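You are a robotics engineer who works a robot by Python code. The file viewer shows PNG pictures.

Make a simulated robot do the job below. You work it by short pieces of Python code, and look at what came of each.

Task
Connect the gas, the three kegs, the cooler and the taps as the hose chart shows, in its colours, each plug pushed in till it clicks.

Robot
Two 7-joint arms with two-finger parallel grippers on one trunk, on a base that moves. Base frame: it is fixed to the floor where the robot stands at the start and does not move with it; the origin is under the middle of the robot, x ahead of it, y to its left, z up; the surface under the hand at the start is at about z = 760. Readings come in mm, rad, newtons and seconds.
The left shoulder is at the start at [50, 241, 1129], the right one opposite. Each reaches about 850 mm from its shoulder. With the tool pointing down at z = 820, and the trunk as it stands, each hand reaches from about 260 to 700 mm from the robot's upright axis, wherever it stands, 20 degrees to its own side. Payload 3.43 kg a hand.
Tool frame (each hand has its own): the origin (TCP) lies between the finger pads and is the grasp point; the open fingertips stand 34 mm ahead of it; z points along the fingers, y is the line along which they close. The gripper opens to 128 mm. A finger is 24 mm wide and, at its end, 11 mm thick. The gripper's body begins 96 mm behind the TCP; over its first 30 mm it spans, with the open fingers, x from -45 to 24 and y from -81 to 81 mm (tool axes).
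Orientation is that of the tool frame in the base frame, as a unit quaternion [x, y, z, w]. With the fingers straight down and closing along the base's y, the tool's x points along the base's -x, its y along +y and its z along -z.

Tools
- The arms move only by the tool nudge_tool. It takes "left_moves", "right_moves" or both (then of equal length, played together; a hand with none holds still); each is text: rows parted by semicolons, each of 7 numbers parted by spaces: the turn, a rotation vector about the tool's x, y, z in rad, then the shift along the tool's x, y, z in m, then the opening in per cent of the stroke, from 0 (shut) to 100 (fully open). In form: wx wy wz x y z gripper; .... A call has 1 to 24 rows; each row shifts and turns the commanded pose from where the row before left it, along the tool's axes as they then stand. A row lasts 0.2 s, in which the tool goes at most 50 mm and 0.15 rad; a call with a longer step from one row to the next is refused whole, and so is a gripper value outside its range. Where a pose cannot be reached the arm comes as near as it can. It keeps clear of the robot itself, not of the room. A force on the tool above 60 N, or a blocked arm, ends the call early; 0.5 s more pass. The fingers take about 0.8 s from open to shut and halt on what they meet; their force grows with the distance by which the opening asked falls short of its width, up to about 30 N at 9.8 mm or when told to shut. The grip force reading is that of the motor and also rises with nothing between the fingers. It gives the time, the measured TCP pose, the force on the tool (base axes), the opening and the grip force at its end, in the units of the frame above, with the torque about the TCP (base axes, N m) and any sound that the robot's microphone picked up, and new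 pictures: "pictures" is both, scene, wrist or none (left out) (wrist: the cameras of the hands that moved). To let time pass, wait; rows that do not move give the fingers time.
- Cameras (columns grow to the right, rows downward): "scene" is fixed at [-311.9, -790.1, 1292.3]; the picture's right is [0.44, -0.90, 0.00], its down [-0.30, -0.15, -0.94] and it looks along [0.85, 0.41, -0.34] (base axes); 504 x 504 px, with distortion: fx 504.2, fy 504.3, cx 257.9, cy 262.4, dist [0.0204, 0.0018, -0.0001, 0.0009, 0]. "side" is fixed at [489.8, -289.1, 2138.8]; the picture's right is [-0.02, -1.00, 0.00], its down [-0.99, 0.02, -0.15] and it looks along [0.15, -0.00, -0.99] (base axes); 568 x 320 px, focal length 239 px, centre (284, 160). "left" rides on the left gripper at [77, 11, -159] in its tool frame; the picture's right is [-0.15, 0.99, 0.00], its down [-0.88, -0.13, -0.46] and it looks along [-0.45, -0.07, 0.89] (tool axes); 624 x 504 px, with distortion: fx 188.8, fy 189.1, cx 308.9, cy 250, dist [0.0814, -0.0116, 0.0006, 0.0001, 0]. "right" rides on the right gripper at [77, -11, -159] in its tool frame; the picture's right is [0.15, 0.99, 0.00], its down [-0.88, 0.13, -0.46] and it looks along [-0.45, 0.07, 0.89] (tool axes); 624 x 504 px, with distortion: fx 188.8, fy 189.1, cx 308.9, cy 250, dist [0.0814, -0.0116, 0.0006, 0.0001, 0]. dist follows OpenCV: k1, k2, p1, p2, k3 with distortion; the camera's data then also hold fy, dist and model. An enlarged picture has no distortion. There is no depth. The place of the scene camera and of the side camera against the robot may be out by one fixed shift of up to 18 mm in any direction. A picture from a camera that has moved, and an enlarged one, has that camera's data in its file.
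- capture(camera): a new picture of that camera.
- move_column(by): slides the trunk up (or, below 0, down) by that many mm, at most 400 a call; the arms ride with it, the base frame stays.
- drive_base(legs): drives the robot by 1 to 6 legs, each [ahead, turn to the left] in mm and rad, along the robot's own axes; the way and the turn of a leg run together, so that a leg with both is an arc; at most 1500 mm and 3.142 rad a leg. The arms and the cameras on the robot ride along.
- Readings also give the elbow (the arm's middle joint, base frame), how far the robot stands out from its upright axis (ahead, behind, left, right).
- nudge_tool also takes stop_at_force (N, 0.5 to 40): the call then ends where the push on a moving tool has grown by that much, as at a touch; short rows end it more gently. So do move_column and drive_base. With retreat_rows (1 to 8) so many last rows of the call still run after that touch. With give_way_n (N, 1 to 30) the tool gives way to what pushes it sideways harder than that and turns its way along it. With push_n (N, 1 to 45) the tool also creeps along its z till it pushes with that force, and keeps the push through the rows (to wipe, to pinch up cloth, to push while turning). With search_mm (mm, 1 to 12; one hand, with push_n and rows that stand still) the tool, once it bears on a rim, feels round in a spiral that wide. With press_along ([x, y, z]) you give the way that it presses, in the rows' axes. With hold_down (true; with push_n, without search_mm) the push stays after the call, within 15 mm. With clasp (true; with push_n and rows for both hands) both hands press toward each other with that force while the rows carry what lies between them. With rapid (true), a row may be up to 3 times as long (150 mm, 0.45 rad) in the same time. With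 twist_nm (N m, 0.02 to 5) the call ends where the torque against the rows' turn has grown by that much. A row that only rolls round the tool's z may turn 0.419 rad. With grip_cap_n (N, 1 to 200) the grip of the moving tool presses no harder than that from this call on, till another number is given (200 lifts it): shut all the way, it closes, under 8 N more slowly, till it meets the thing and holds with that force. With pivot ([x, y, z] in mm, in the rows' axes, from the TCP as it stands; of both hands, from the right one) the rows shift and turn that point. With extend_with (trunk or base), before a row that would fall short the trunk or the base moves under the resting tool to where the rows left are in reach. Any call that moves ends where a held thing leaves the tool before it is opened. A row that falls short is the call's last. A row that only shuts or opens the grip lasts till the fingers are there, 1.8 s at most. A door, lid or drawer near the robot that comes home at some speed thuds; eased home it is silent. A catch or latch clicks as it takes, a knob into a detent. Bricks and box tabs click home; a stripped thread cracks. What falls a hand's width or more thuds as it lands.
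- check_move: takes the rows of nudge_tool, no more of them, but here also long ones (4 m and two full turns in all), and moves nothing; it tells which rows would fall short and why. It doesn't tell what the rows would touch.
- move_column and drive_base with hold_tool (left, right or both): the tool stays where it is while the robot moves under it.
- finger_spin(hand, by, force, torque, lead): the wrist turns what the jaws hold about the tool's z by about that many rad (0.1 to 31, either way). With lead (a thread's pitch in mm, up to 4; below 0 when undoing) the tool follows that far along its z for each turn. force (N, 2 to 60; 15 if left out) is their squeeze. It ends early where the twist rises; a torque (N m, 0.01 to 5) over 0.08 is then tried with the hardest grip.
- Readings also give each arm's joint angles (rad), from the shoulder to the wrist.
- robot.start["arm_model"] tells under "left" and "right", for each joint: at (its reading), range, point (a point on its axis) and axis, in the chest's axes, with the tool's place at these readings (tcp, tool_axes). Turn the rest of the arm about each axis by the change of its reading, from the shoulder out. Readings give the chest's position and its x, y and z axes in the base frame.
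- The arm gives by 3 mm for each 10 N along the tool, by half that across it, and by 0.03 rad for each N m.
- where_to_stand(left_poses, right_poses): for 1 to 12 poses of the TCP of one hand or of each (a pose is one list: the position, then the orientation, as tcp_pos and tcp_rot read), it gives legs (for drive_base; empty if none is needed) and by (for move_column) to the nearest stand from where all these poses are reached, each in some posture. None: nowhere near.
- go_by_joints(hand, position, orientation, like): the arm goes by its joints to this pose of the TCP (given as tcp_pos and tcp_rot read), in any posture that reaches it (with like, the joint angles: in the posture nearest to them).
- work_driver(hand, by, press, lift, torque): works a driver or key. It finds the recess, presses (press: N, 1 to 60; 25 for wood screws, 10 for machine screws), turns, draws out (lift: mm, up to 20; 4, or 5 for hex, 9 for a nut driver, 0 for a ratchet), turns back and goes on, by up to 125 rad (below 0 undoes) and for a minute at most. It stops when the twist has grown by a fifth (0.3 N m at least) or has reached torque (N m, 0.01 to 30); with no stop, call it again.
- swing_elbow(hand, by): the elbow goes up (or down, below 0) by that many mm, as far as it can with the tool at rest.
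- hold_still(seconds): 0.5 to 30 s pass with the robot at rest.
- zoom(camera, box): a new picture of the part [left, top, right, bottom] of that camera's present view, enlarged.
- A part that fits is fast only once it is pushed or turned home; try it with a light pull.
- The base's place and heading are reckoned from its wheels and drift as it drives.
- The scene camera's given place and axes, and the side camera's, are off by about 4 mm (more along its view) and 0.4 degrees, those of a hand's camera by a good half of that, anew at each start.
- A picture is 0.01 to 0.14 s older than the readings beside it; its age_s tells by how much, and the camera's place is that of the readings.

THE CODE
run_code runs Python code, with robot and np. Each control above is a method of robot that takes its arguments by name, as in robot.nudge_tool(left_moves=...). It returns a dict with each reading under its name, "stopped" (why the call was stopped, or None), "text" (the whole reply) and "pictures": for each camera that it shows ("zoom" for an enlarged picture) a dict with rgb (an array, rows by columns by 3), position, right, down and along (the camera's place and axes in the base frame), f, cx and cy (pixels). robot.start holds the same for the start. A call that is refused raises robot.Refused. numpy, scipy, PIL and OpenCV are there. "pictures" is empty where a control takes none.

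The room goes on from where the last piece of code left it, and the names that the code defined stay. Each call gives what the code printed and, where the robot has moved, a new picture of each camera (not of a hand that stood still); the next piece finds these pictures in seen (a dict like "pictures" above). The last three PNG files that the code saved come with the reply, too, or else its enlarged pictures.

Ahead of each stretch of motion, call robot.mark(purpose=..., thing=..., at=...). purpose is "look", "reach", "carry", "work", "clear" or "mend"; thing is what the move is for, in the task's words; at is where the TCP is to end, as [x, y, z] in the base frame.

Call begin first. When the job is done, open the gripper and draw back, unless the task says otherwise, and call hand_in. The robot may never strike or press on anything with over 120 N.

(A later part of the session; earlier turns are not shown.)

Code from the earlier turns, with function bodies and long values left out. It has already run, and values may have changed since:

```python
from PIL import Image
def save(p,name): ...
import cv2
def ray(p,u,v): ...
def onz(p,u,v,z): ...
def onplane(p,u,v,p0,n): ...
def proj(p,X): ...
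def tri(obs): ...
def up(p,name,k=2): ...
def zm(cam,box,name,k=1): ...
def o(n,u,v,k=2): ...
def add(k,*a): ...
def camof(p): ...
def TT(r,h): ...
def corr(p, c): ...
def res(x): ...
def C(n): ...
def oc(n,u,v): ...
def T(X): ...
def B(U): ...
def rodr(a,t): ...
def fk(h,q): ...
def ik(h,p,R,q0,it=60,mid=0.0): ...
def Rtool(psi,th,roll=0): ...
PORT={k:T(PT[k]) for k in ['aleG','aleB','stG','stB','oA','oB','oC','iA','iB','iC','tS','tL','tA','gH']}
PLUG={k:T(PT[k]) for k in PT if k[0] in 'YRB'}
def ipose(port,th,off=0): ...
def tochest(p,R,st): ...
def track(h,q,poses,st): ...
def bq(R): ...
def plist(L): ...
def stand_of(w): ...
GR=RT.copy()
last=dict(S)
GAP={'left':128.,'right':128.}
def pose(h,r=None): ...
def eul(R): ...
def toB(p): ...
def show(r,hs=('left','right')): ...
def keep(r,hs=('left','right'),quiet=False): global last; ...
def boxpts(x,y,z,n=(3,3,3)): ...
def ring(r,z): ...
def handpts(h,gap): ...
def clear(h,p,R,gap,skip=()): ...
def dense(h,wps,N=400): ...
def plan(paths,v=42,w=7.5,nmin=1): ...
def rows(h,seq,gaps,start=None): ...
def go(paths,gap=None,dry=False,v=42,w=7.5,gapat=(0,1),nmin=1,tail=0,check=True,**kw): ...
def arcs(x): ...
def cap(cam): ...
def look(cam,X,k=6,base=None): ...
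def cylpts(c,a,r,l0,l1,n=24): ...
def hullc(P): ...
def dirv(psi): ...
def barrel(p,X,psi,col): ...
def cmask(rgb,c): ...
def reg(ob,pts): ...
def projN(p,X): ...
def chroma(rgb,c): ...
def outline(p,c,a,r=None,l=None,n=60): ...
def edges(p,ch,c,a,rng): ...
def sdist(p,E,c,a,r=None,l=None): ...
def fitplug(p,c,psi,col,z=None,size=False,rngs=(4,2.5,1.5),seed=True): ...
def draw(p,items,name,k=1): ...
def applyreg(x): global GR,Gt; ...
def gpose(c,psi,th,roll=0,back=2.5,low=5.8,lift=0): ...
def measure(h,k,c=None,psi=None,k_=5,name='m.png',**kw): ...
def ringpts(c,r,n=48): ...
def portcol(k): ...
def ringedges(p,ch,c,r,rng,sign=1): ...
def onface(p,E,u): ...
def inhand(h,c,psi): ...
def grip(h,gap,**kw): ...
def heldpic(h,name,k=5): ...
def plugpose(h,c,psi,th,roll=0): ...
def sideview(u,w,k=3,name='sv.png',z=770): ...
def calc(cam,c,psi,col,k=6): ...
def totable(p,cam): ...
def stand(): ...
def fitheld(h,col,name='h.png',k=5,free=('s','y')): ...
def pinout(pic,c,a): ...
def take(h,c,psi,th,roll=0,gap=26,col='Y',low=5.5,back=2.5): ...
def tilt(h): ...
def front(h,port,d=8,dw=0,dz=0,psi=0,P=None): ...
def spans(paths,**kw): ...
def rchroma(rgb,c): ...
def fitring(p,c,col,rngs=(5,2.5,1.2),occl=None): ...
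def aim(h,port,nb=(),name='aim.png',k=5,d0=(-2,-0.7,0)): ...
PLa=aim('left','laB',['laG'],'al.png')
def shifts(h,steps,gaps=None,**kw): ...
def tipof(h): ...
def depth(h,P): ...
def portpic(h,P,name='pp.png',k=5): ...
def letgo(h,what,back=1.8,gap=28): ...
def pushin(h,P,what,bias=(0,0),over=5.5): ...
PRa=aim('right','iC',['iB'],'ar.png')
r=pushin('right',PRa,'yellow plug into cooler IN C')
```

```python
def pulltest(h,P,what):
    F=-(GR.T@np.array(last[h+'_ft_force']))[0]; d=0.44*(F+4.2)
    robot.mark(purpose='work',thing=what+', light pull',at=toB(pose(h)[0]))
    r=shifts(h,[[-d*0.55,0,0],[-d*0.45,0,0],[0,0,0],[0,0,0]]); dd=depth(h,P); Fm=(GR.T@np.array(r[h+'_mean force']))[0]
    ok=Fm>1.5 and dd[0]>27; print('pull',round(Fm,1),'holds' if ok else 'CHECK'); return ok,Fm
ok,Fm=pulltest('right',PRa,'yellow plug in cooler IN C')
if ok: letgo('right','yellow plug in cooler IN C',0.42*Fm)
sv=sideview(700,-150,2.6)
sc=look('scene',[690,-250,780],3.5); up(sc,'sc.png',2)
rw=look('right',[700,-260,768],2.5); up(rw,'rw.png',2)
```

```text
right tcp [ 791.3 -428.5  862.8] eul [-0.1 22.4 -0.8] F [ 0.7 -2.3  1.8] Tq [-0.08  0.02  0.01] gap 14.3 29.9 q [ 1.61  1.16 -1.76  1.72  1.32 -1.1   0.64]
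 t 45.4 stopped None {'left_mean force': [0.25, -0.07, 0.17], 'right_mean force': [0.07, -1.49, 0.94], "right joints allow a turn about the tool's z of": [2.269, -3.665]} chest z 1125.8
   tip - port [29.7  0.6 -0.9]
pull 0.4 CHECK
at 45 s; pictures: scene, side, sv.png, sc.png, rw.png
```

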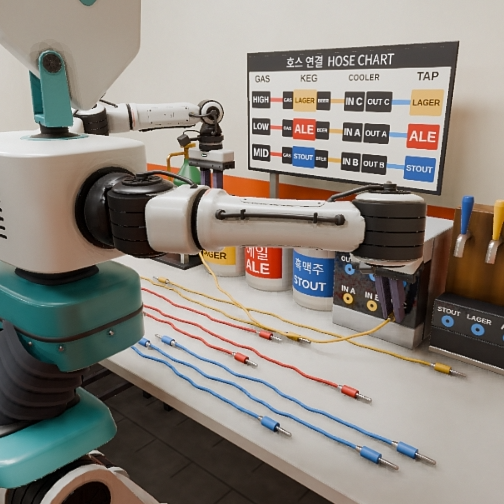

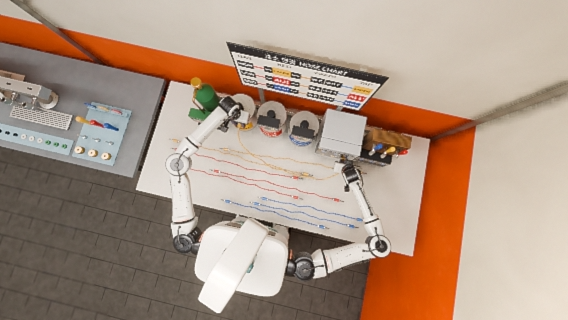

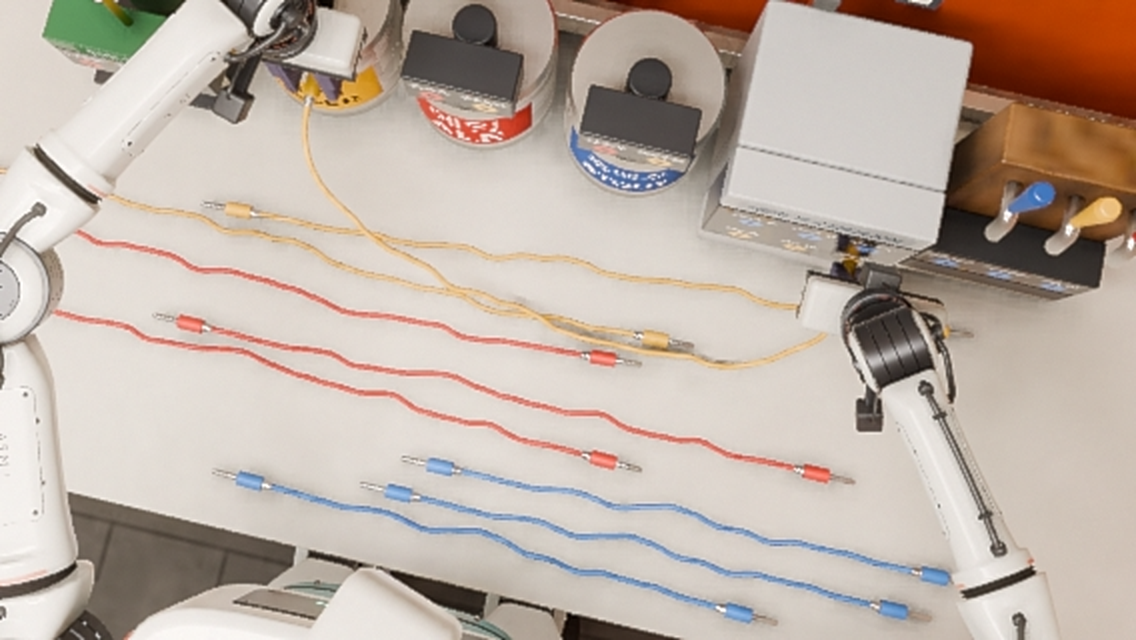

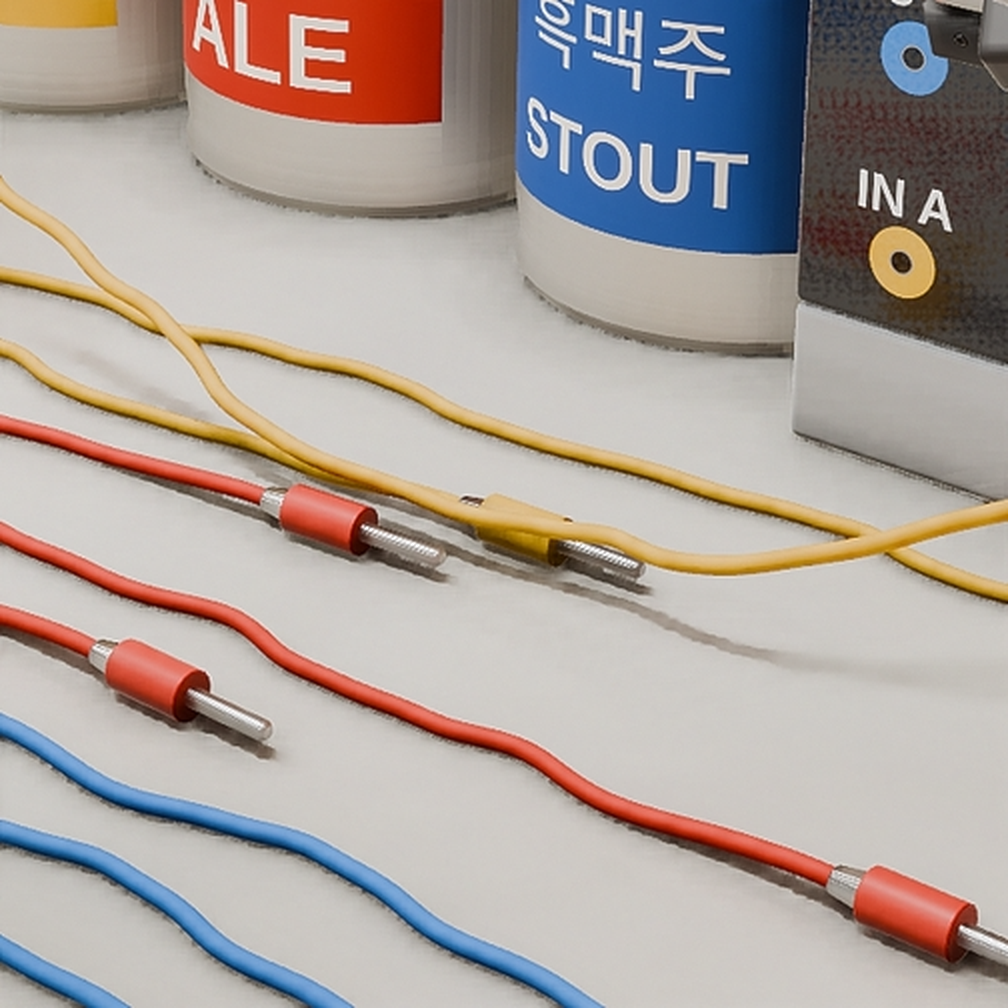

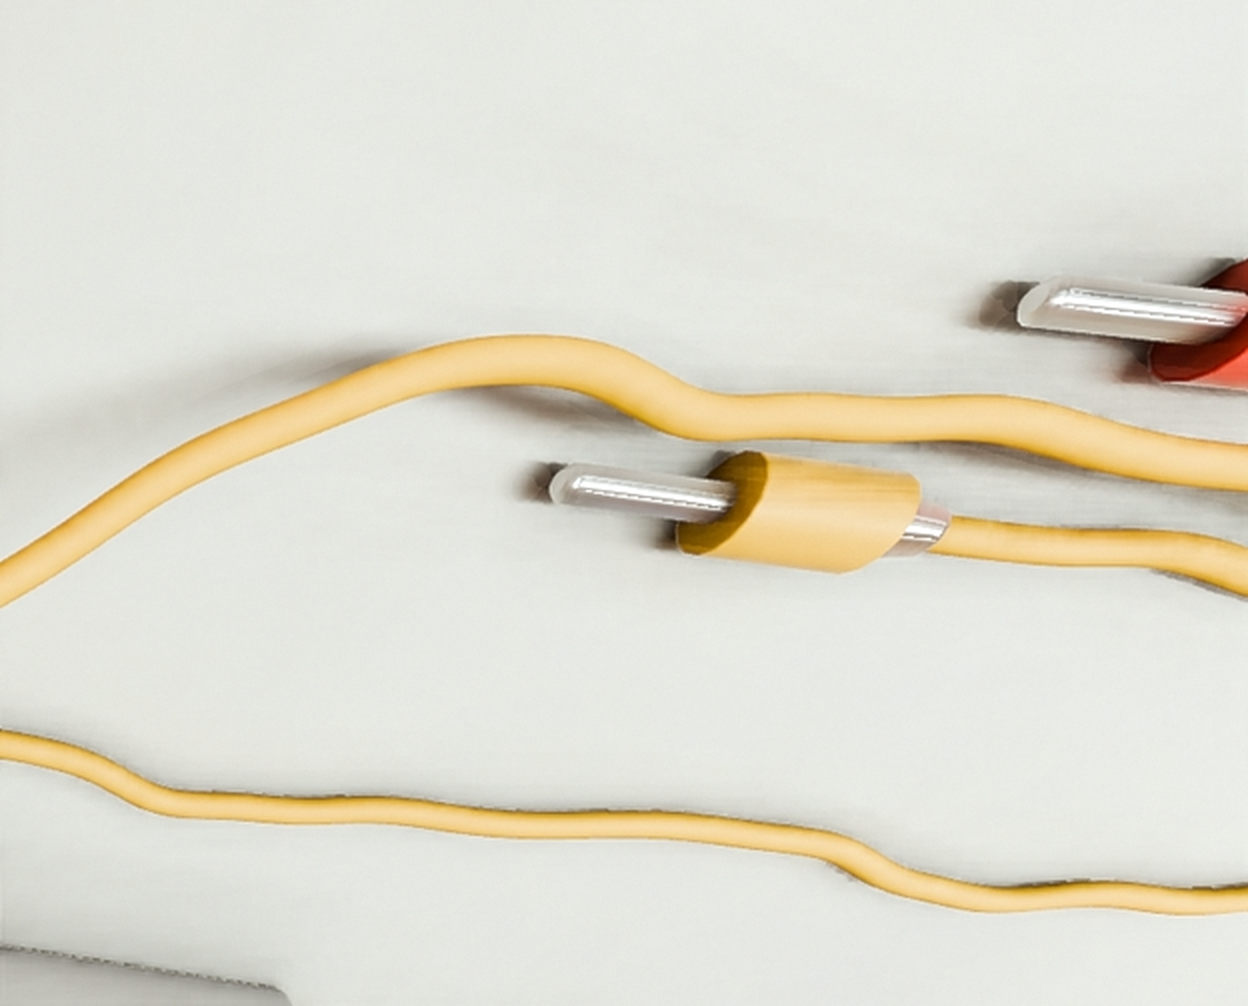

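```python
r=shifts('right',[[-2.2,0,0],[0,0,0],[0,0,0]]); dd=depth('right',PRa); Fm=(GR.T@np.array(r['right_mean force']))[0]; print('pull',Fm)
if Fm>1.5 and dd[0]>27: letgo('right','yellow plug in cooler IN C',0.5*Fm)
def curve3d(pa,A,pb,Bp,zr=(760,1000)):
    Bp=np.array(Bp,float); t=np.r_[0,np.cumsum(np.linalg.norm(np.diff(Bp,axis=0),axis=1))]; tt=np.linspace(0,t[-1],1500); Bd=np.c_[np.interp(tt,t,Bp[:,0]),np.interp(tt,t,Bp[:,1])]; out=[]
    for u,v in A:
        X=np.array([onz(pa,u,v,z) for z in np.arange(*zr,1.0)]); d=np.linalg.norm(projN(pb,X)[:,None]-Bd[None],axis=2).min(1); i=d.argmin(); out.append(np.r_[X[i],d[i]])
    return np.array(out)
A=np.array([(305,130),(310,160),(325,190),(350,217),(375,240),(400,255),(430,267),(450,285),(490,297),(525,312),(560,330),(600,342),(640,353),(690,358),(720,367),(760,363),(800,348),(822,335)])/2
b=cap('scene'); ext=[proj(sc,onz(b,u,v,900)) for u,v in [(203,249),(201,256),(204,266),(212,279)]]
Bp=np.vstack([ext,np.array([(0,185),(50,222),(100,278),(150,305),(200,365),(230,405),(290,450),(350,475),(420,497),(480,520),(550,527),(610,535),(660,562),(720,570),(800,562),(880,543),(950,522),(1008,508)])/2])
Y1c=curve3d(sv,A,sc,Bp); print(Y1c.round())
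```

```text
right tcp [ 790.6 -429.4  863.5] eul [-0.  22.7 -0.6] F [ 5.  -1.7  0.8] Tq [-0.02 -0.14 -0.1 ] gap 14.3 29.9 q [ 1.61  1.16 -1.76  1.73  1.31 -1.1   0.65]
 t 46.1 stopped None {'left_mean force': [-0.09, -0.03, 0.5], 'right_mean force': [4.89, -2.53, 0.87], "right joints allow a turn about the tool's z of": [2.269, -3.665]} chest z 1125.8
   tip - port [29.1 -0.2  0.2]
pull 5.349564040802691
right tcp [ 790.4 -427.9  863.8] eul [ 0.  22.  -0.4] F [ 0.7  0.7 -0.7] Tq [0.01 0.01 0.  ] gap 28.5 0.0 q [ 1.61  1.16 -1.76  1.72  1.33 -1.11  0.64]
 t 47.2 stopped None {"right joints allow a turn about the tool's z of": [2.269, -3.665]} chest z 1125.8
[[ 831.  174.  817.    0.]
 [ 795.  154.  841.   13.]
 [ 765.  128.  854.   19.]
 [ 741.   92.  869.   11.]
 [ 722.   59.  881.    0.]
 [ 717.   35.  849.    0.]
 [ 714.    4.  825.    0.]
 [ 700.  -21.  825.    0.]
 [ 700.  -64.  806.    0.]
 [ 693. -104.  799.    0.]
 [ 685. -145.  782.    0.]
 [ 682. -191.  775.    0.]
 [ 680. -236.  778.    0.]
 [ 687. -290.  785.    0.]
 [ 684. -323.  786.    1.]
 [ 697. -363.  799.    0.]
 [ 721. -398.  815.    1.]
 [ 739. -417.  820.   36.]]
at 47 s; pictures: scene, right, side
```

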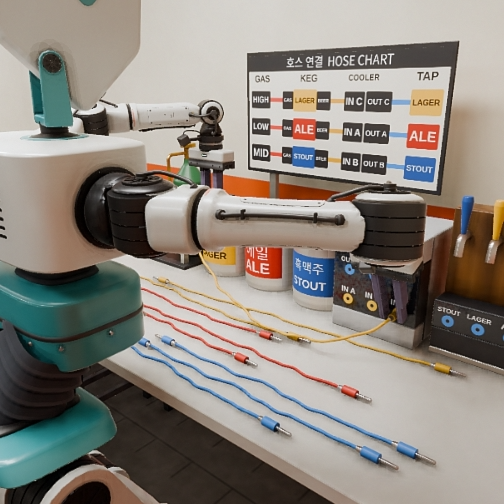

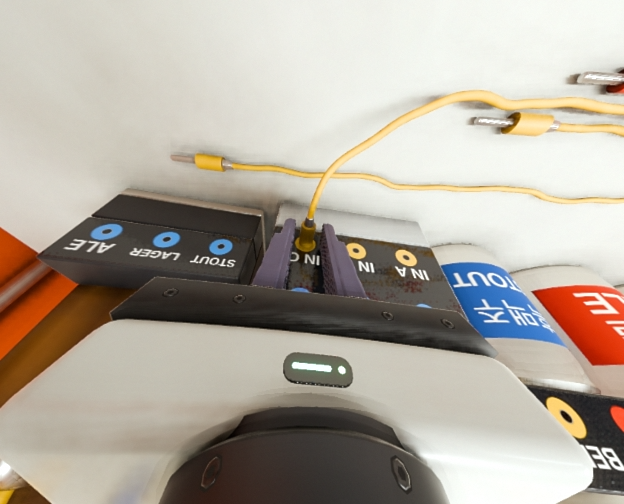

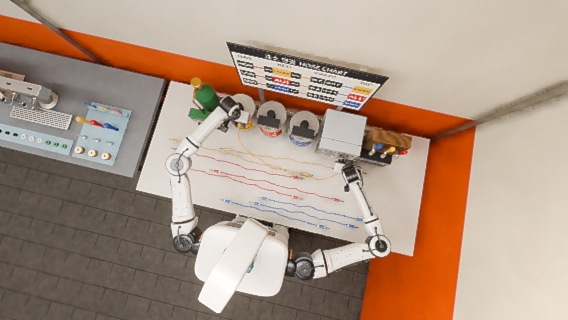

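```python
DONE=['laB','iC']
def topview(cam,c,half=70,name='tv.png',z=764,k=5,base=None,sc_=6):
    p=look(cam,c,k,base); n=int(2*half*sc_); g=(np.arange(n)+0.5)/sc_-half
    Wv,Uv=np.meshgrid(c[1]-g,c[0]-g); Q=projN(p,np.c_[Uv.ravel(),Wv.ravel(),np.full(n*n,z)]).reshape(n,n,2).astype(np.float32)-0.5
    im=cv2.remap(np.ascontiguousarray(p['rgb']).astype(np.uint8),Q[...,0],Q[...,1],cv2.INTER_CUBIC)
    for v in range(int(np.ceil((c[0]-half)/20)*20),int(c[0]+half),20):
        y=int((c[0]+half-v)*sc_); cv2.line(im,(0,y),(n,y),(0,160,0),1); cv2.putText(im,str(v),(2,y-2),0,0.45,(0,0,0),1)
    for v in range(int(np.ceil((c[1]-half)/20)*20),int(c[1]+half),20):
        x=int((c[1]+half-v)*sc_); cv2.line(im,(x,0),(x,n),(0,160,0),1); cv2.putText(im,str(v),(x+2,12),0,0.45,(0,0,0),1)
    Image.fromarray(im).save(name)
topview('left',PLUG['Y2L'],60)
cL,pL=measure('left','Y2L',k_=6,name='m1.png'); cR,pR=measure('right','Y2R',k_=6,name='m2.png')
for cam in ['side']: calc(cam,PLUG['Y2L'],92,'Y'); calc(cam,PLUG['Y2R'],-85,'Y')
def handpts(h,gap):
    g=gap/2; s=1 if h=='left' else -1; P={}
    P['finger']=np.vstack([boxpts((-12,12),(k*g,k*(g+11)),(-6,34),(2,2,4)) for k in (1,-1)]+[boxpts((-13,13),(k*g,k*(g+17)),(-96,-6),(2,2,7)) for k in (1,-1)])
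    w=max(66,g+17)
    P['body']=np.vstack([boxpts((-24,24),(-w,w),(-142,-96),(3,11,5)),boxpts((-45,-24),(-22,22),(-146,-96),(2,3,3))])
    P['cam']=boxpts((60,105),(s*11-18,s*11+18),(-195,-150))
    P['wrist']=np.vstack([ring(36,-160),ring(40,-185),ring(52,-210),ring(58,-236),ring(50,-270)])
    return P
for th,ro,ps in [(17,0,-84),(18,0,-80),(20,0,-78),(18,2,-80),(20,2,-78),(20,3,-76),(22,3,-75)]:
    print(th,ro,ps,[(round(d,1),a,b) for d,a,b in clear('right',*gpose(PLUG['Y2R'],ps,th,ro),28)[1:5]])
for th in (16,18,20,22): print(th,[(round(d,1),a,b) for d,a,b in clear('right',*ipose('iB',th),16)[:4]])
```

```text
Y2L left [733.8 234.5 767.5] psi 92.6 vs [-1.3  0.2  0. ] 59 0.29
Y2R right [ 779.7 -547.9  767.5] psi -86.6 vs [-0.2  0.7  0. ] 55 0.17
side [735.1 234.4  93.1] 60 0.5
side [ 779.7 -548.4  -81.9] 17 0.18
17 0 -84 [(np.float64(1.5), 'finger', 'table'), (np.float64(2.8), 'wrist', 'cooler'), (np.float64(11.3), 'body', 'tapbox'), (np.float64(21.6), 'wrist', 'faucets')]
18 0 -80 [(np.float64(1.5), 'finger', 'table'), (np.float64(3.8), 'wrist', 'cooler'), (np.float64(11.4), 'body', 'tapbox'), (np.float64(28.7), 'wrist', 'faucets')]
20 0 -78 [(np.float64(1.5), 'finger', 'table'), (np.float64(8.5), 'wrist', 'cooler'), (np.float64(12.8), 'body', 'tapbox'), (np.float64(28.9), 'finger', 'cooler')]
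18 2 -80 [(np.float64(0.6), 'finger', 'table'), (np.float64(11.9), 'wrist', 'cooler'), (np.float64(15.1), 'body', 'tapbox'), (np.float64(30.7), 'body', 'faucets')]
20 2 -78 [(np.float64(0.6), 'finger', 'table'), (np.float64(16.3), 'wrist', 'cooler'), (np.float64(16.5), 'body', 'tapbox'), (np.float64(32.7), 'finger', 'cooler')]
20 3 -76 [(np.float64(0.2), 'finger', 'table'), (np.float64(20.3), 'body', 'tapbox'), (np.float64(23.4), 'wrist', 'cooler'), (np.float64(33.9), 'finger', 'tapbox')]
22 3 -75 [(np.float64(2.4), 'body', 'cooler'), (np.float64(23.0), 'body', 'tapbox'), (np.float64(26.8), 'wrist', 'cooler'), (np.float64(34.5), 'finger', 'tapbox')]
16 [(np.float64(4.2), 'finger', 'cooler'), (np.float64(8.3), 'body', 'cooler'), (np.float64(46.3), 'wrist', 'cooler'), (np.float64(68.0), 'finger', 'table')]
18 [(np.float64(4.4), 'finger', 'cooler'), (np.float64(13.1), 'body', 'cooler'), (np.float64(51.4), 'wrist', 'cooler'), (np.float64(67.9), 'finger', 'table')]
20 [(np.float64(4.5), 'finger', 'cooler'), (np.float64(18.0), 'body', 'cooler'), (np.float64(56.7), 'wrist', 'cooler'), (np.float64(67.9), 'finger', 'table')]
22 [(np.float64(4.8), 'finger', 'cooler'), (np.float64(22.9), 'body', 'cooler'), (np.float64(62.2), 'wrist', 'cooler'), (np.float64(67.9), 'finger', 'table')]
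at 47 s; pictures: tv.png, m1.png, m2.png
```

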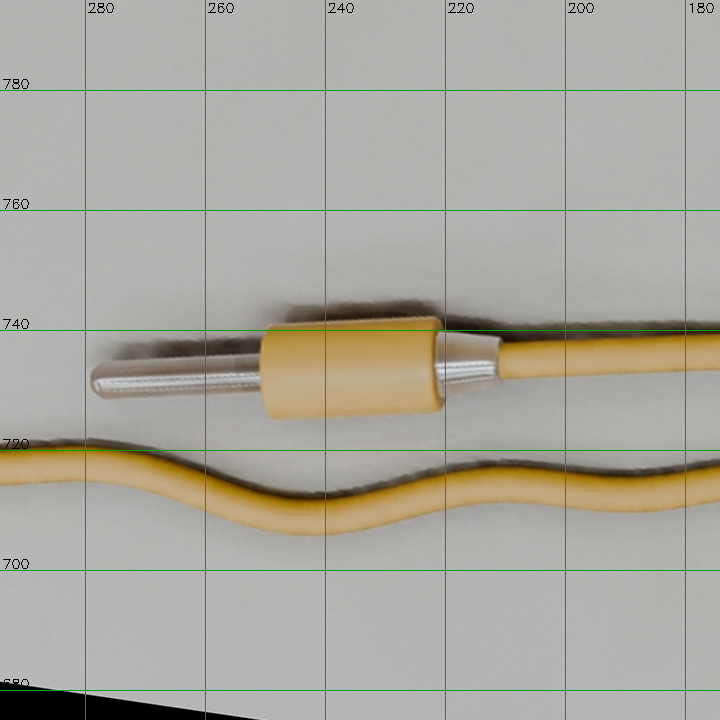

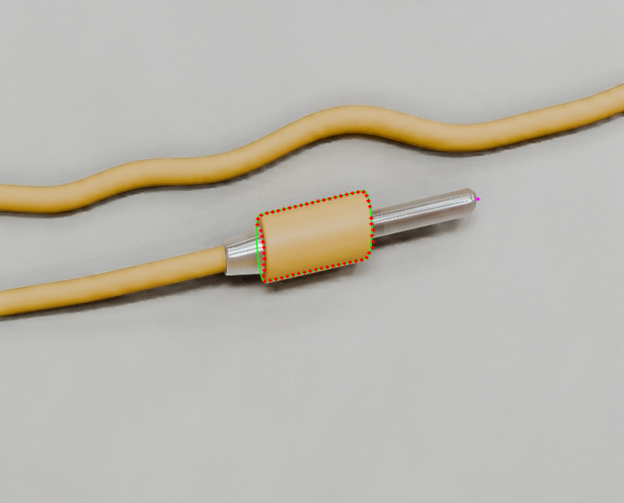

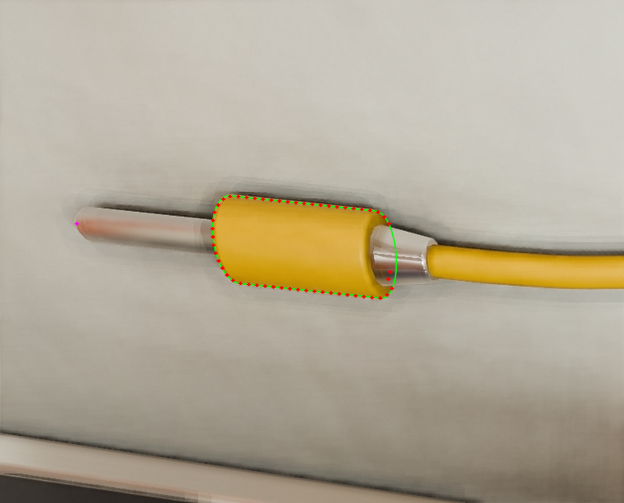

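```python
def chk(h,poses,gap=20):
    r=robot.check_move(**{h+'_moves':'; '.join(rows(h,poses,[gap]*len(poses)))}); return r['text']
for th in (20,25,30):
    a=gpose(PLUG['Y2L'],90,th); b_=gpose([700,0,1000],20,th); c_=ipose('stB',th,-7)
    print(th,chk('left',[a,b_,ipose('stB',th,40),c_]))
PSI_L,TH_L=88,25
gL=gpose([735.5,234.5,767.5],PSI_L,TH_L,back=1); preL=(gL[0]+[0,0,24],gL[1])
pL0,RL0=pose('left')
pathL=[(pL0+[-12,0,32],RL0),(np.array([770,200,1000.]),Rtool(25,8)),(np.array([712,235,915.]),Rtool(70,20)),preL]
gR=gpose([779.7,-548.2,767.5],-79,19,2); preR=(gR[0]+[-3,0,22],gR[1])
pR0,RR0=pose('right')
pathR=[(pR0+[-22,0,30],RR0),(np.array([725,-490,885.]),Rtool(-35,21)),(preR[0]+[-35,-4,16],Rtool(-74,19,2)),preR]
r=go({'left':pathL,'right':pathR},dry=True,v=30)
print([(round(d,1),a,b) for d,a,b in clear('right',*preR,28)[:4]])
```

```text
20 left hand would fall short: row 3, 4 (row 3: the arm would meet the robot's body; short by 14.0 mm and 0.017 rad; no clear posture reaches the last pose from here; it does with the base 100.0 mm ahead and 0.0 to the left; it does with the tool turned by [-0.244, 0.052, -0.087] rad about the base axes; with extend_with the robot looks for a place from which the rows are in reach)
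25 left hand would fall short: row 3, 4 (row 3: the arm would meet the robot's body; short by 6.0 mm and 0.017 rad; no clear posture reaches the last pose from here; it does with the base 100.0 mm ahead and 0.0 to the left; it does with the tool turned by [-0.227, 0.052, -0.105] rad about the base axes; with extend_with the robot looks for a place from which the rows are in reach)
30 left hand would fall short: row 4 (row 4: the arm would meet the robot's body; short by 36.0 mm and 0.0 rad; no clear posture reaches the last pose from here; it does with the base 100.0 mm ahead and 0.0 to the left; it does with the tool turned by [-0.227, 0.052, -0.122] rad about the base axes; with extend_with the robot looks for a place from which the rows are in reach)
left 17 rows; least clearance 7.3 ('finger', 'laBlk', 0) lowest fingertip 785.5
right 17 rows; least clearance -1.2 ('body', 'cooler', 16) lowest fingertip 782.9
check: every row is in reach
[(np.float64(-1.2), 'body', 'cooler'), (np.float64(15.5), 'body', 'faucets'), (np.float64(22.7), 'finger', 'table'), (np.float64(26.6), 'wrist', 'cooler')]
at 47 s; pictures: scene, side
```

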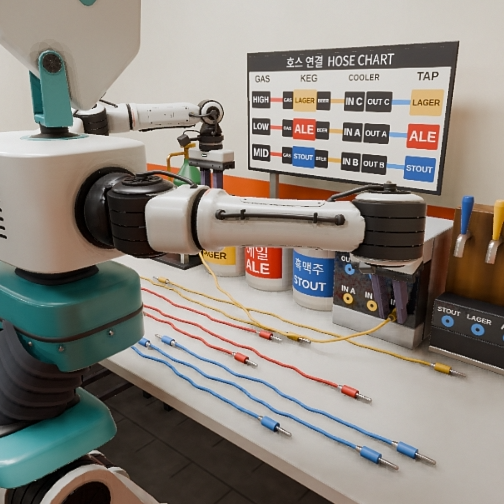

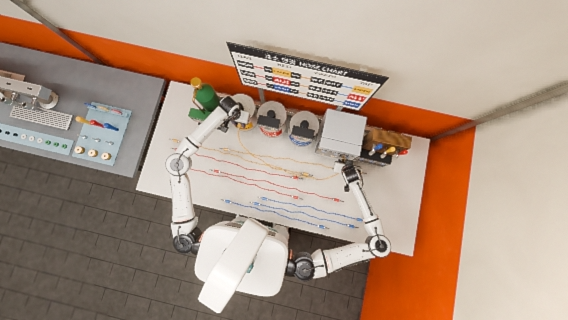

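```python
def front(h,port,d=8,dw=0,dz=0,psi=0,roll=0): return plugpose(h,PORT[port]+[-44-d,dw,dz],psi,tilt(h),roll)
def ipose(port,th,off=0,roll=0):
    R=Rtool(0,th,roll); p,R1=gpose([0,0,0],0,th); return PORT[port]-[14+off,0,0]+R@R1.T@p,R
for th in (20,25):
  for ro in (-15,-22,-30):
    a=gpose(PLUG['Y2L'],90,th); b_=gpose([700,0,1000],20,th)
    print(th,ro,chk('left',[a,b_,ipose('stB',th,40,ro),ipose('stB',th,-8,ro)])[:110])
best=[]
for th in (12,14,16,18,20):
    for ro in (0,2,4,6):
        for ps in (-100,-95,-90,-86,-80,-75,-70):
            g=gpose([779.7,-548.2,767.5],ps,th,ro,back=1.5); c1=clear('right',*g,28,[('finger','table')])[0]; c2=clear('right',g[0]+[-3,0,20],g[1],28,[('finger','table')])[0]
            best.append((th,ro,ps,round(min(c1,c2)[0],1),min(c1,c2)[1:]))
for th in (12,14,16,18,20):
    for ro in (0,2,4,6): print(th,ro,[(b[2],float(b[3])) for b in best if b[:2]==(th,ro)])
for th in (12,14,16):
  for ro in (0,15,25,35): print(th,ro,[(round(d,1),a,b) for d,a,b in clear('right',*ipose('iB',th,0,ro),16)[:3]])
```

```text
20 -15 every row is in reach
20 -22 every row is in reach
20 -30 every row is in reach
25 -15 every row is in reach
25 -22 every row is in reach
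25 -30 every row is in reach
12 0 [(-100, -2.6), (-95, -1.9), (-90, 2.7), (-86, 5.9), (-80, 7.3), (-75, 4.3), (-70, 0.7)]
12 2 [(-100, -0.7), (-95, 5.5), (-90, 8.6), (-86, 8.6), (-80, 9.0), (-75, 5.8), (-70, 6.5)]
12 4 [(-100, 6.1), (-95, 8.0), (-90, 8.6), (-86, 9.4), (-80, 10.8), (-75, 8.9), (-70, 11.8)]
12 6 [(-100, 11.2), (-95, 11.8), (-90, 12.8), (-86, 13.8), (-80, 12.7), (-75, 13.9), (-70, 16.4)]
14 0 [(-100, -4.7), (-95, -3.1), (-90, 1.1), (-86, -0.6), (-80, 3.1), (-75, -1.2), (-70, 0.7)]
14 2 [(-100, -3.2), (-95, 4.7), (-90, 2.3), (-86, 7.5), (-80, 4.1), (-75, 0.8), (-70, 5.6)]
14 4 [(-100, 4.5), (-95, 5.7), (-90, 8.8), (-86, 9.8), (-80, 5.1), (-75, 6.5), (-70, 10.2)]
14 6 [(-100, 8.5), (-95, 11.4), (-90, 12.8), (-86, 10.4), (-80, 8.2), (-75, 11.5), (-70, 14.5)]
16 0 [(-100, -7.7), (-95, -3.8), (-90, -3.1), (-86, -0.0), (-80, -2.5), (-75, -3.7), (-70, 1.3)]
16 2 [(-100, -4.7), (-95, -1.5), (-90, 1.7), (-86, 3.8), (-80, -1.5), (-75, 0.6), (-70, 5.0)]
16 4 [(-100, -0.0), (-95, 2.2), (-90, 7.9), (-86, 4.2), (-80, 0.5), (-75, 5.0), (-70, 9.1)]
16 6 [(-100, 3.0), (-95, 10.2), (-90, 7.9), (-86, 4.6), (-80, 5.6), (-75, 9.5), (-70, 13.2)]
18 0 [(-100, -11.1), (-95, -5.8), (-90, -5.8), (-86, -2.2), (-80, -8.1), (-75, -3.6), (-70, 1.6)]
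18 2 [(-100, -6.2), (-95, -4.3), (-90, 1.6), (-86, -1.8), (-80, -4.2), (-75, -0.3), (-70, 5.4)]
18 4 [(-100, -3.0), (-95, 1.3), (-90, 2.2), (-86, -1.4), (-80, -0.0), (-75, 4.1), (-70, 9.2)]
18 6 [(-100, 1.3), (-95, 5.7), (-90, 2.2), (-86, -1.0), (-80, 3.8), (-75, 7.9), (-70, 13.3)]
20 0 [(-100, -14.7), (-95, -8.9), (-90, -6.2), (-86, -7.8), (-80, -9.4), (-75, -3.4), (-70, 0.7)]
20 2 [(-100, -7.6), (-95, -7.3), (-90, -3.4), (-86, -7.4), (-80, -5.0), (-75, -0.6), (-70, 6.5)]
20 4 [(-100, -6.1), (-95, 0.4), (-90, -3.4), (-86, -7.0), (-80, -0.7), (-75, 3.3), (-70, 10.5)]
20 6 [(-100, -0.4), (-95, 0.1), (-90, -3.4), (-86, -2.8), (-80, 2.3), (-75, 7.3), (-70, 14.3)]
12 0 [(np.float64(-1.2), 'body', 'cooler'), (np.float64(4.0), 'finger', 'cooler'), (np.float64(37.2), 'wrist', 'cooler')]
12 15 [(np.float64(-1.2), 'body', 'cooler'), (np.float64(4.0), 'finger', 'cooler'), (np.float64(30.9), 'wrist', 'cooler')]
12 25 [(np.float64(-1.2), 'body', 'cooler'), (np.float64(4.0), 'finger', 'cooler'), (np.float64(24.4), 'wrist', 'cooler')]
12 35 [(np.float64(-1.2), 'body', 'cooler'), (np.float64(4.0), 'finger', 'cooler'), (np.float64(23.8), 'wrist', 'cooler')]
14 0 [(np.float64(3.5), 'body', 'cooler'), (np.float64(4.1), 'finger', 'cooler'), (np.float64(41.5), 'wrist', 'cooler')]
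14 15 [(np.float64(3.5), 'body', 'cooler'), (np.float64(4.1), 'finger', 'cooler'), (np.float64(36.4), 'wrist', 'cooler')]
14 25 [(np.float64(3.5), 'body', 'cooler'), (np.float64(4.1), 'finger', 'cooler'), (np.float64(30.5), 'wrist', 'cooler')]
14 35 [(np.float64(3.5), 'body', 'cooler'), (np.float64(4.1), 'finger', 'cooler'), (np.float64(30.3), 'wrist', 'cooler')]
16 0 [(np.float64(4.2), 'finger', 'cooler'), (np.float64(8.3), 'body', 'cooler'), (np.float64(46.3), 'wrist', 'cooler')]
16 15 [(np.float64(4.2), 'finger', 'cooler'), (np.float64(8.3), 'body', 'cooler'), (np.float64(42.2), 'wrist', 'cooler')]
16 25 [(np.float64(4.2), 'finger', 'cooler'), (np.float64(8.3), 'body', 'cooler'), (np.float64(36.8), 'wrist', 'cooler')]
16 35 [(np.float64(4.2), 'finger', 'cooler'), (np.float64(8.3), 'body', 'cooler'), (np.float64(36.7), 'wrist', 'cooler')]
at 47 s; pictures: scene, side
```

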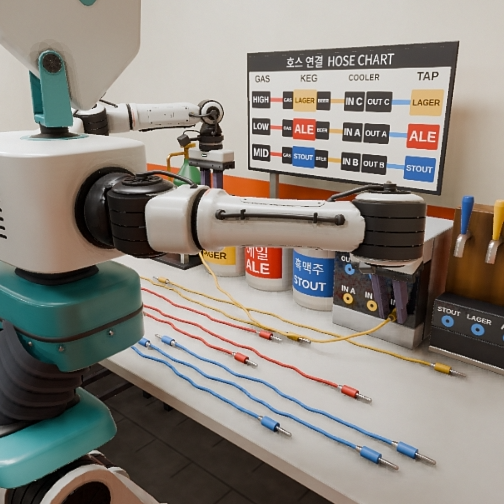

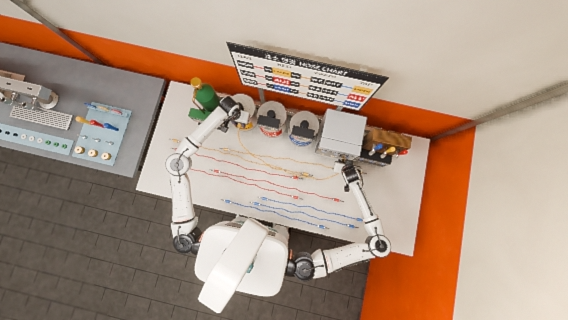

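```python
def handpts(h,gap):
    g=gap/2; s=1 if h=='left' else -1; P={}
    P['finger']=np.vstack([boxpts((-12,12),(k*g,k*(g+11)),(-6,34),(2,2,4)) for k in (1,-1)]+[boxpts((-13,13),(k*g,k*(g+17)),(-96,-6),(2,2,7)) for k in (1,-1)])
    w=max(66,g+17)
    P['body']=np.vstack([boxpts((-24,24),(-w,w),(-142,-96),(5,25,4)),boxpts((-45,-24),(-22,22),(-146,-96),(2,3,3))])
    P['cam']=boxpts((60,105),(s*11-18,s*11+18),(-195,-150))
    P['wrist']=np.vstack([ring(36,-160),ring(40,-185),ring(52,-210),ring(58,-236),ring(50,-270)])
    return P
for th in (18,20,22):
    for ro in (0,2,3):
        o_=[]
        for ps in (-70,-66,-62,-58):
            g=gpose([779.7,-548.2,767.5],ps,th,ro,back=2); c1=clear('right',*g,34,[('finger','table')])[0]; c2=clear('right',g[0]+[-3,0,20],g[1],34,[('finger','table')])[0]
            o_.append((ps,round(float(min(c1,c2)[0]),1),min(c1,c2)[1:]))
        print(th,ro,o_)
```

```text
18 0 [(-70, 1.1, ('body', 'cooler')), (-66, 4.8, ('body', 'cooler')), (-62, 8.6, ('body', 'cooler')), (-58, 12.0, ('body', 'cooler'))]
18 2 [(-70, 5.5, ('body', 'cooler')), (-66, 9.6, ('body', 'cooler')), (-62, 12.8, ('body', 'cooler')), (-58, 16.7, ('body', 'cooler'))]
18 3 [(-70, 7.5, ('body', 'cooler')), (-66, 11.6, ('body', 'cooler')), (-62, 14.9, ('body', 'cooler')), (-58, 18.9, ('body', 'cooler'))]
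20 0 [(-70, 0.8, ('body', 'cooler')), (-66, 4.8, ('body', 'cooler')), (-62, 8.6, ('body', 'cooler')), (-58, 11.9, ('body', 'cooler'))]
20 2 [(-70, 5.4, ('body', 'cooler')), (-66, 8.9, ('body', 'cooler')), (-62, 13.3, ('body', 'cooler')), (-58, 16.2, ('body', 'cooler'))]
20 3 [(-70, 7.7, ('body', 'cooler')), (-66, 11.0, ('body', 'cooler')), (-62, 15.7, ('body', 'cooler')), (-58, 18.3, ('body', 'cooler'))]
22 0 [(-70, 0.7, ('body', 'cooler')), (-66, 4.8, ('body', 'cooler')), (-62, 8.6, ('body', 'cooler')), (-58, 12.0, ('body', 'cooler'))]
22 2 [(-70, 4.7, ('body', 'cooler')), (-66, 9.5, ('body', 'cooler')), (-62, 12.8, ('body', 'cooler')), (-58, 16.7, ('body', 'cooler'))]
22 3 [(-70, 6.8, ('body', 'cooler')), (-66, 11.9, ('body', 'cooler')), (-62, 14.9, ('body', 'cooler')), (-58, 18.8, ('body', 'cooler'))]
at 47 s; pictures: none, as the robot has not moved
```

```python
gR=gpose([779.7,-548.2,767.5],-64,21,2,back=2); preR=(gR[0]+[-4,0,22],gR[1])
pathR=[(pR0+[-22,0,30],RR0),(np.array([730,-490,880.]),Rtool(-30,21)),(preR[0]+[-25,-4,14],Rtool(-60,21,2)),preR]
robot.mark(purpose='reach',thing='second yellow hose, both plugs',at=toB(gR[0]))
r=go({'left':pathL,'right':pathR},gap={'left':24,'right':36},gapat=(0.3,0.7),v=32,check=False)
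cL,pL=measure('left','Y2L',psi=92.6,name='m1.png'); cR,pR=measure('right','Y2R',psi=-86.6,name='m2.png')
print([(round(d,1),a,b) for d,a,b in clear('right',*pose('right'),36)[:3]])
```

```text
left 16 rows; least clearance 7.6 ('finger', 'laBlk', 0) lowest fingertip 785.5
right 16 rows; least clearance 12.8 ('finger', 'cooler', 0) lowest fingertip 782.9
left tcp [735.8 218.5 821.7] eul [88.  24.1 -0.3] F [-1.1 -0.4  2. ] Tq [-0.27 -0.33 -0.07] gap 24.3 0.0 q [ 1.76  0.54 -2.14  1.6  -1.66  1.45 -0.56]
right tcp [ 769.1 -537.9  820.8] eul [-63.9  21.2   2. ] F [0.4 0.1 0. ] Tq [-0.03 -0.02 -0.02] gap 35.3 0.1 q [ 1.53  1.12 -1.8   1.52  1.18 -1.28  1.64]
 t 50.7 stopped None {"left joints allow a turn about the tool's z of": [2.443, -3.491], "right joints allow a turn about the tool's z of": [1.396, -4.712]} chest z 1127.1
Y2L left [733.3 234.9 767.5] psi 93.3 vs [-1.8  0.6  0. ] 52 0.52
Y2R right [ 778.  -549.6  767.5] psi -86.5 vs [-1.9 -1.   0. ] 52 0.23
[(np.float64(15.4), 'body', 'cooler'), (np.float64(23.8), 'finger', 'table'), (np.float64(34.6), 'finger', 'tapbox')]
at 51 s; pictures: scene, right, left, side, m1.png, m2.png
```

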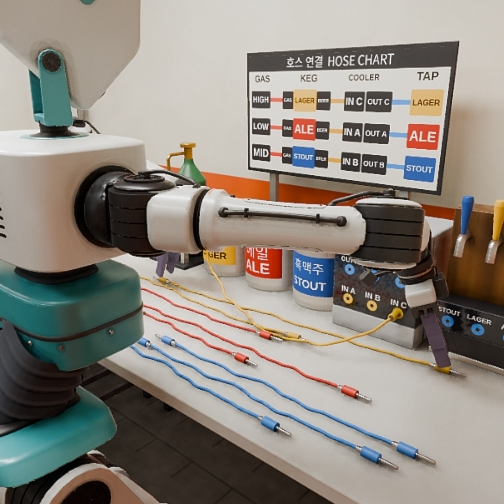

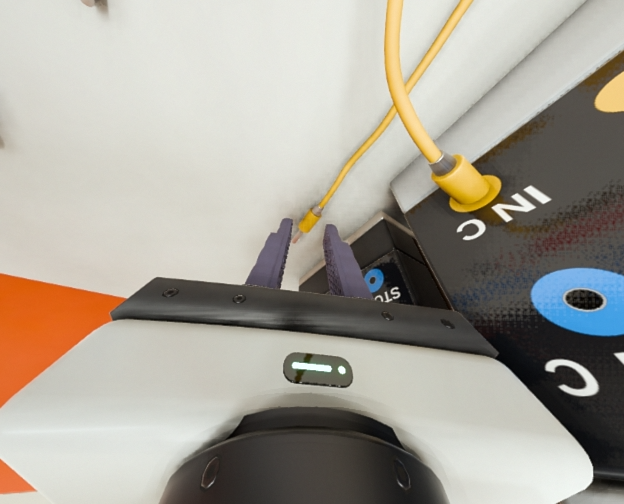

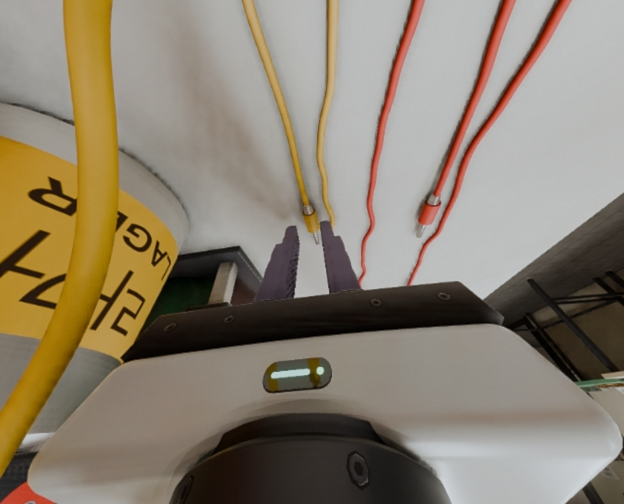

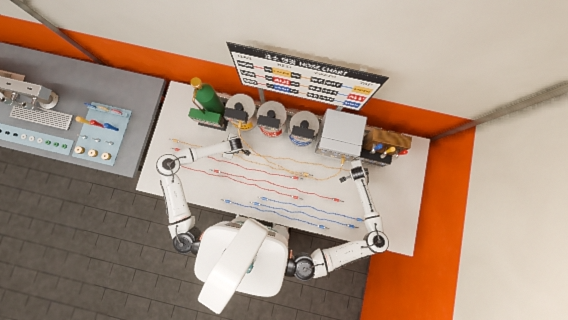

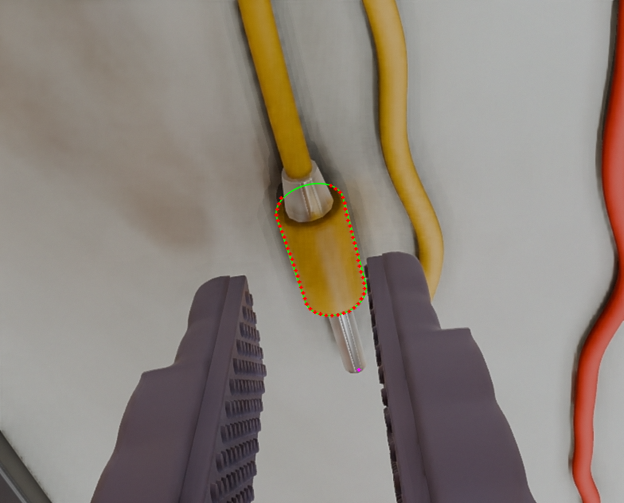

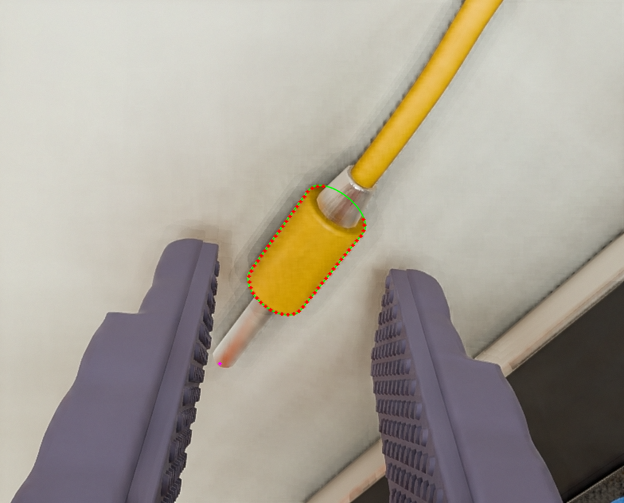

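```python
p1=look('side',[770,140,930],6); up(p1,'v1.png',2)
p2=look('scene',[770,140,900],5); up(p2,'v2.png',2)
p3=cap('left'); up(p3,'v3.png',2)
print(projN(p1,[[862,143,959],[822,143,959],[802,143,955]])*2, proj(p3,[848,143,959]),proj(p3,[822,143,959]),proj(p3,[800,141,955]))
```

```text
[[612.533 101.107]
 [588.361 190.759]
 [577.991 238.357]] [-43.986 478.379] [-82.157 557.259] [-46.365 574.664]
at 51 s; pictures: v1.png, v2.png, v3.png
```

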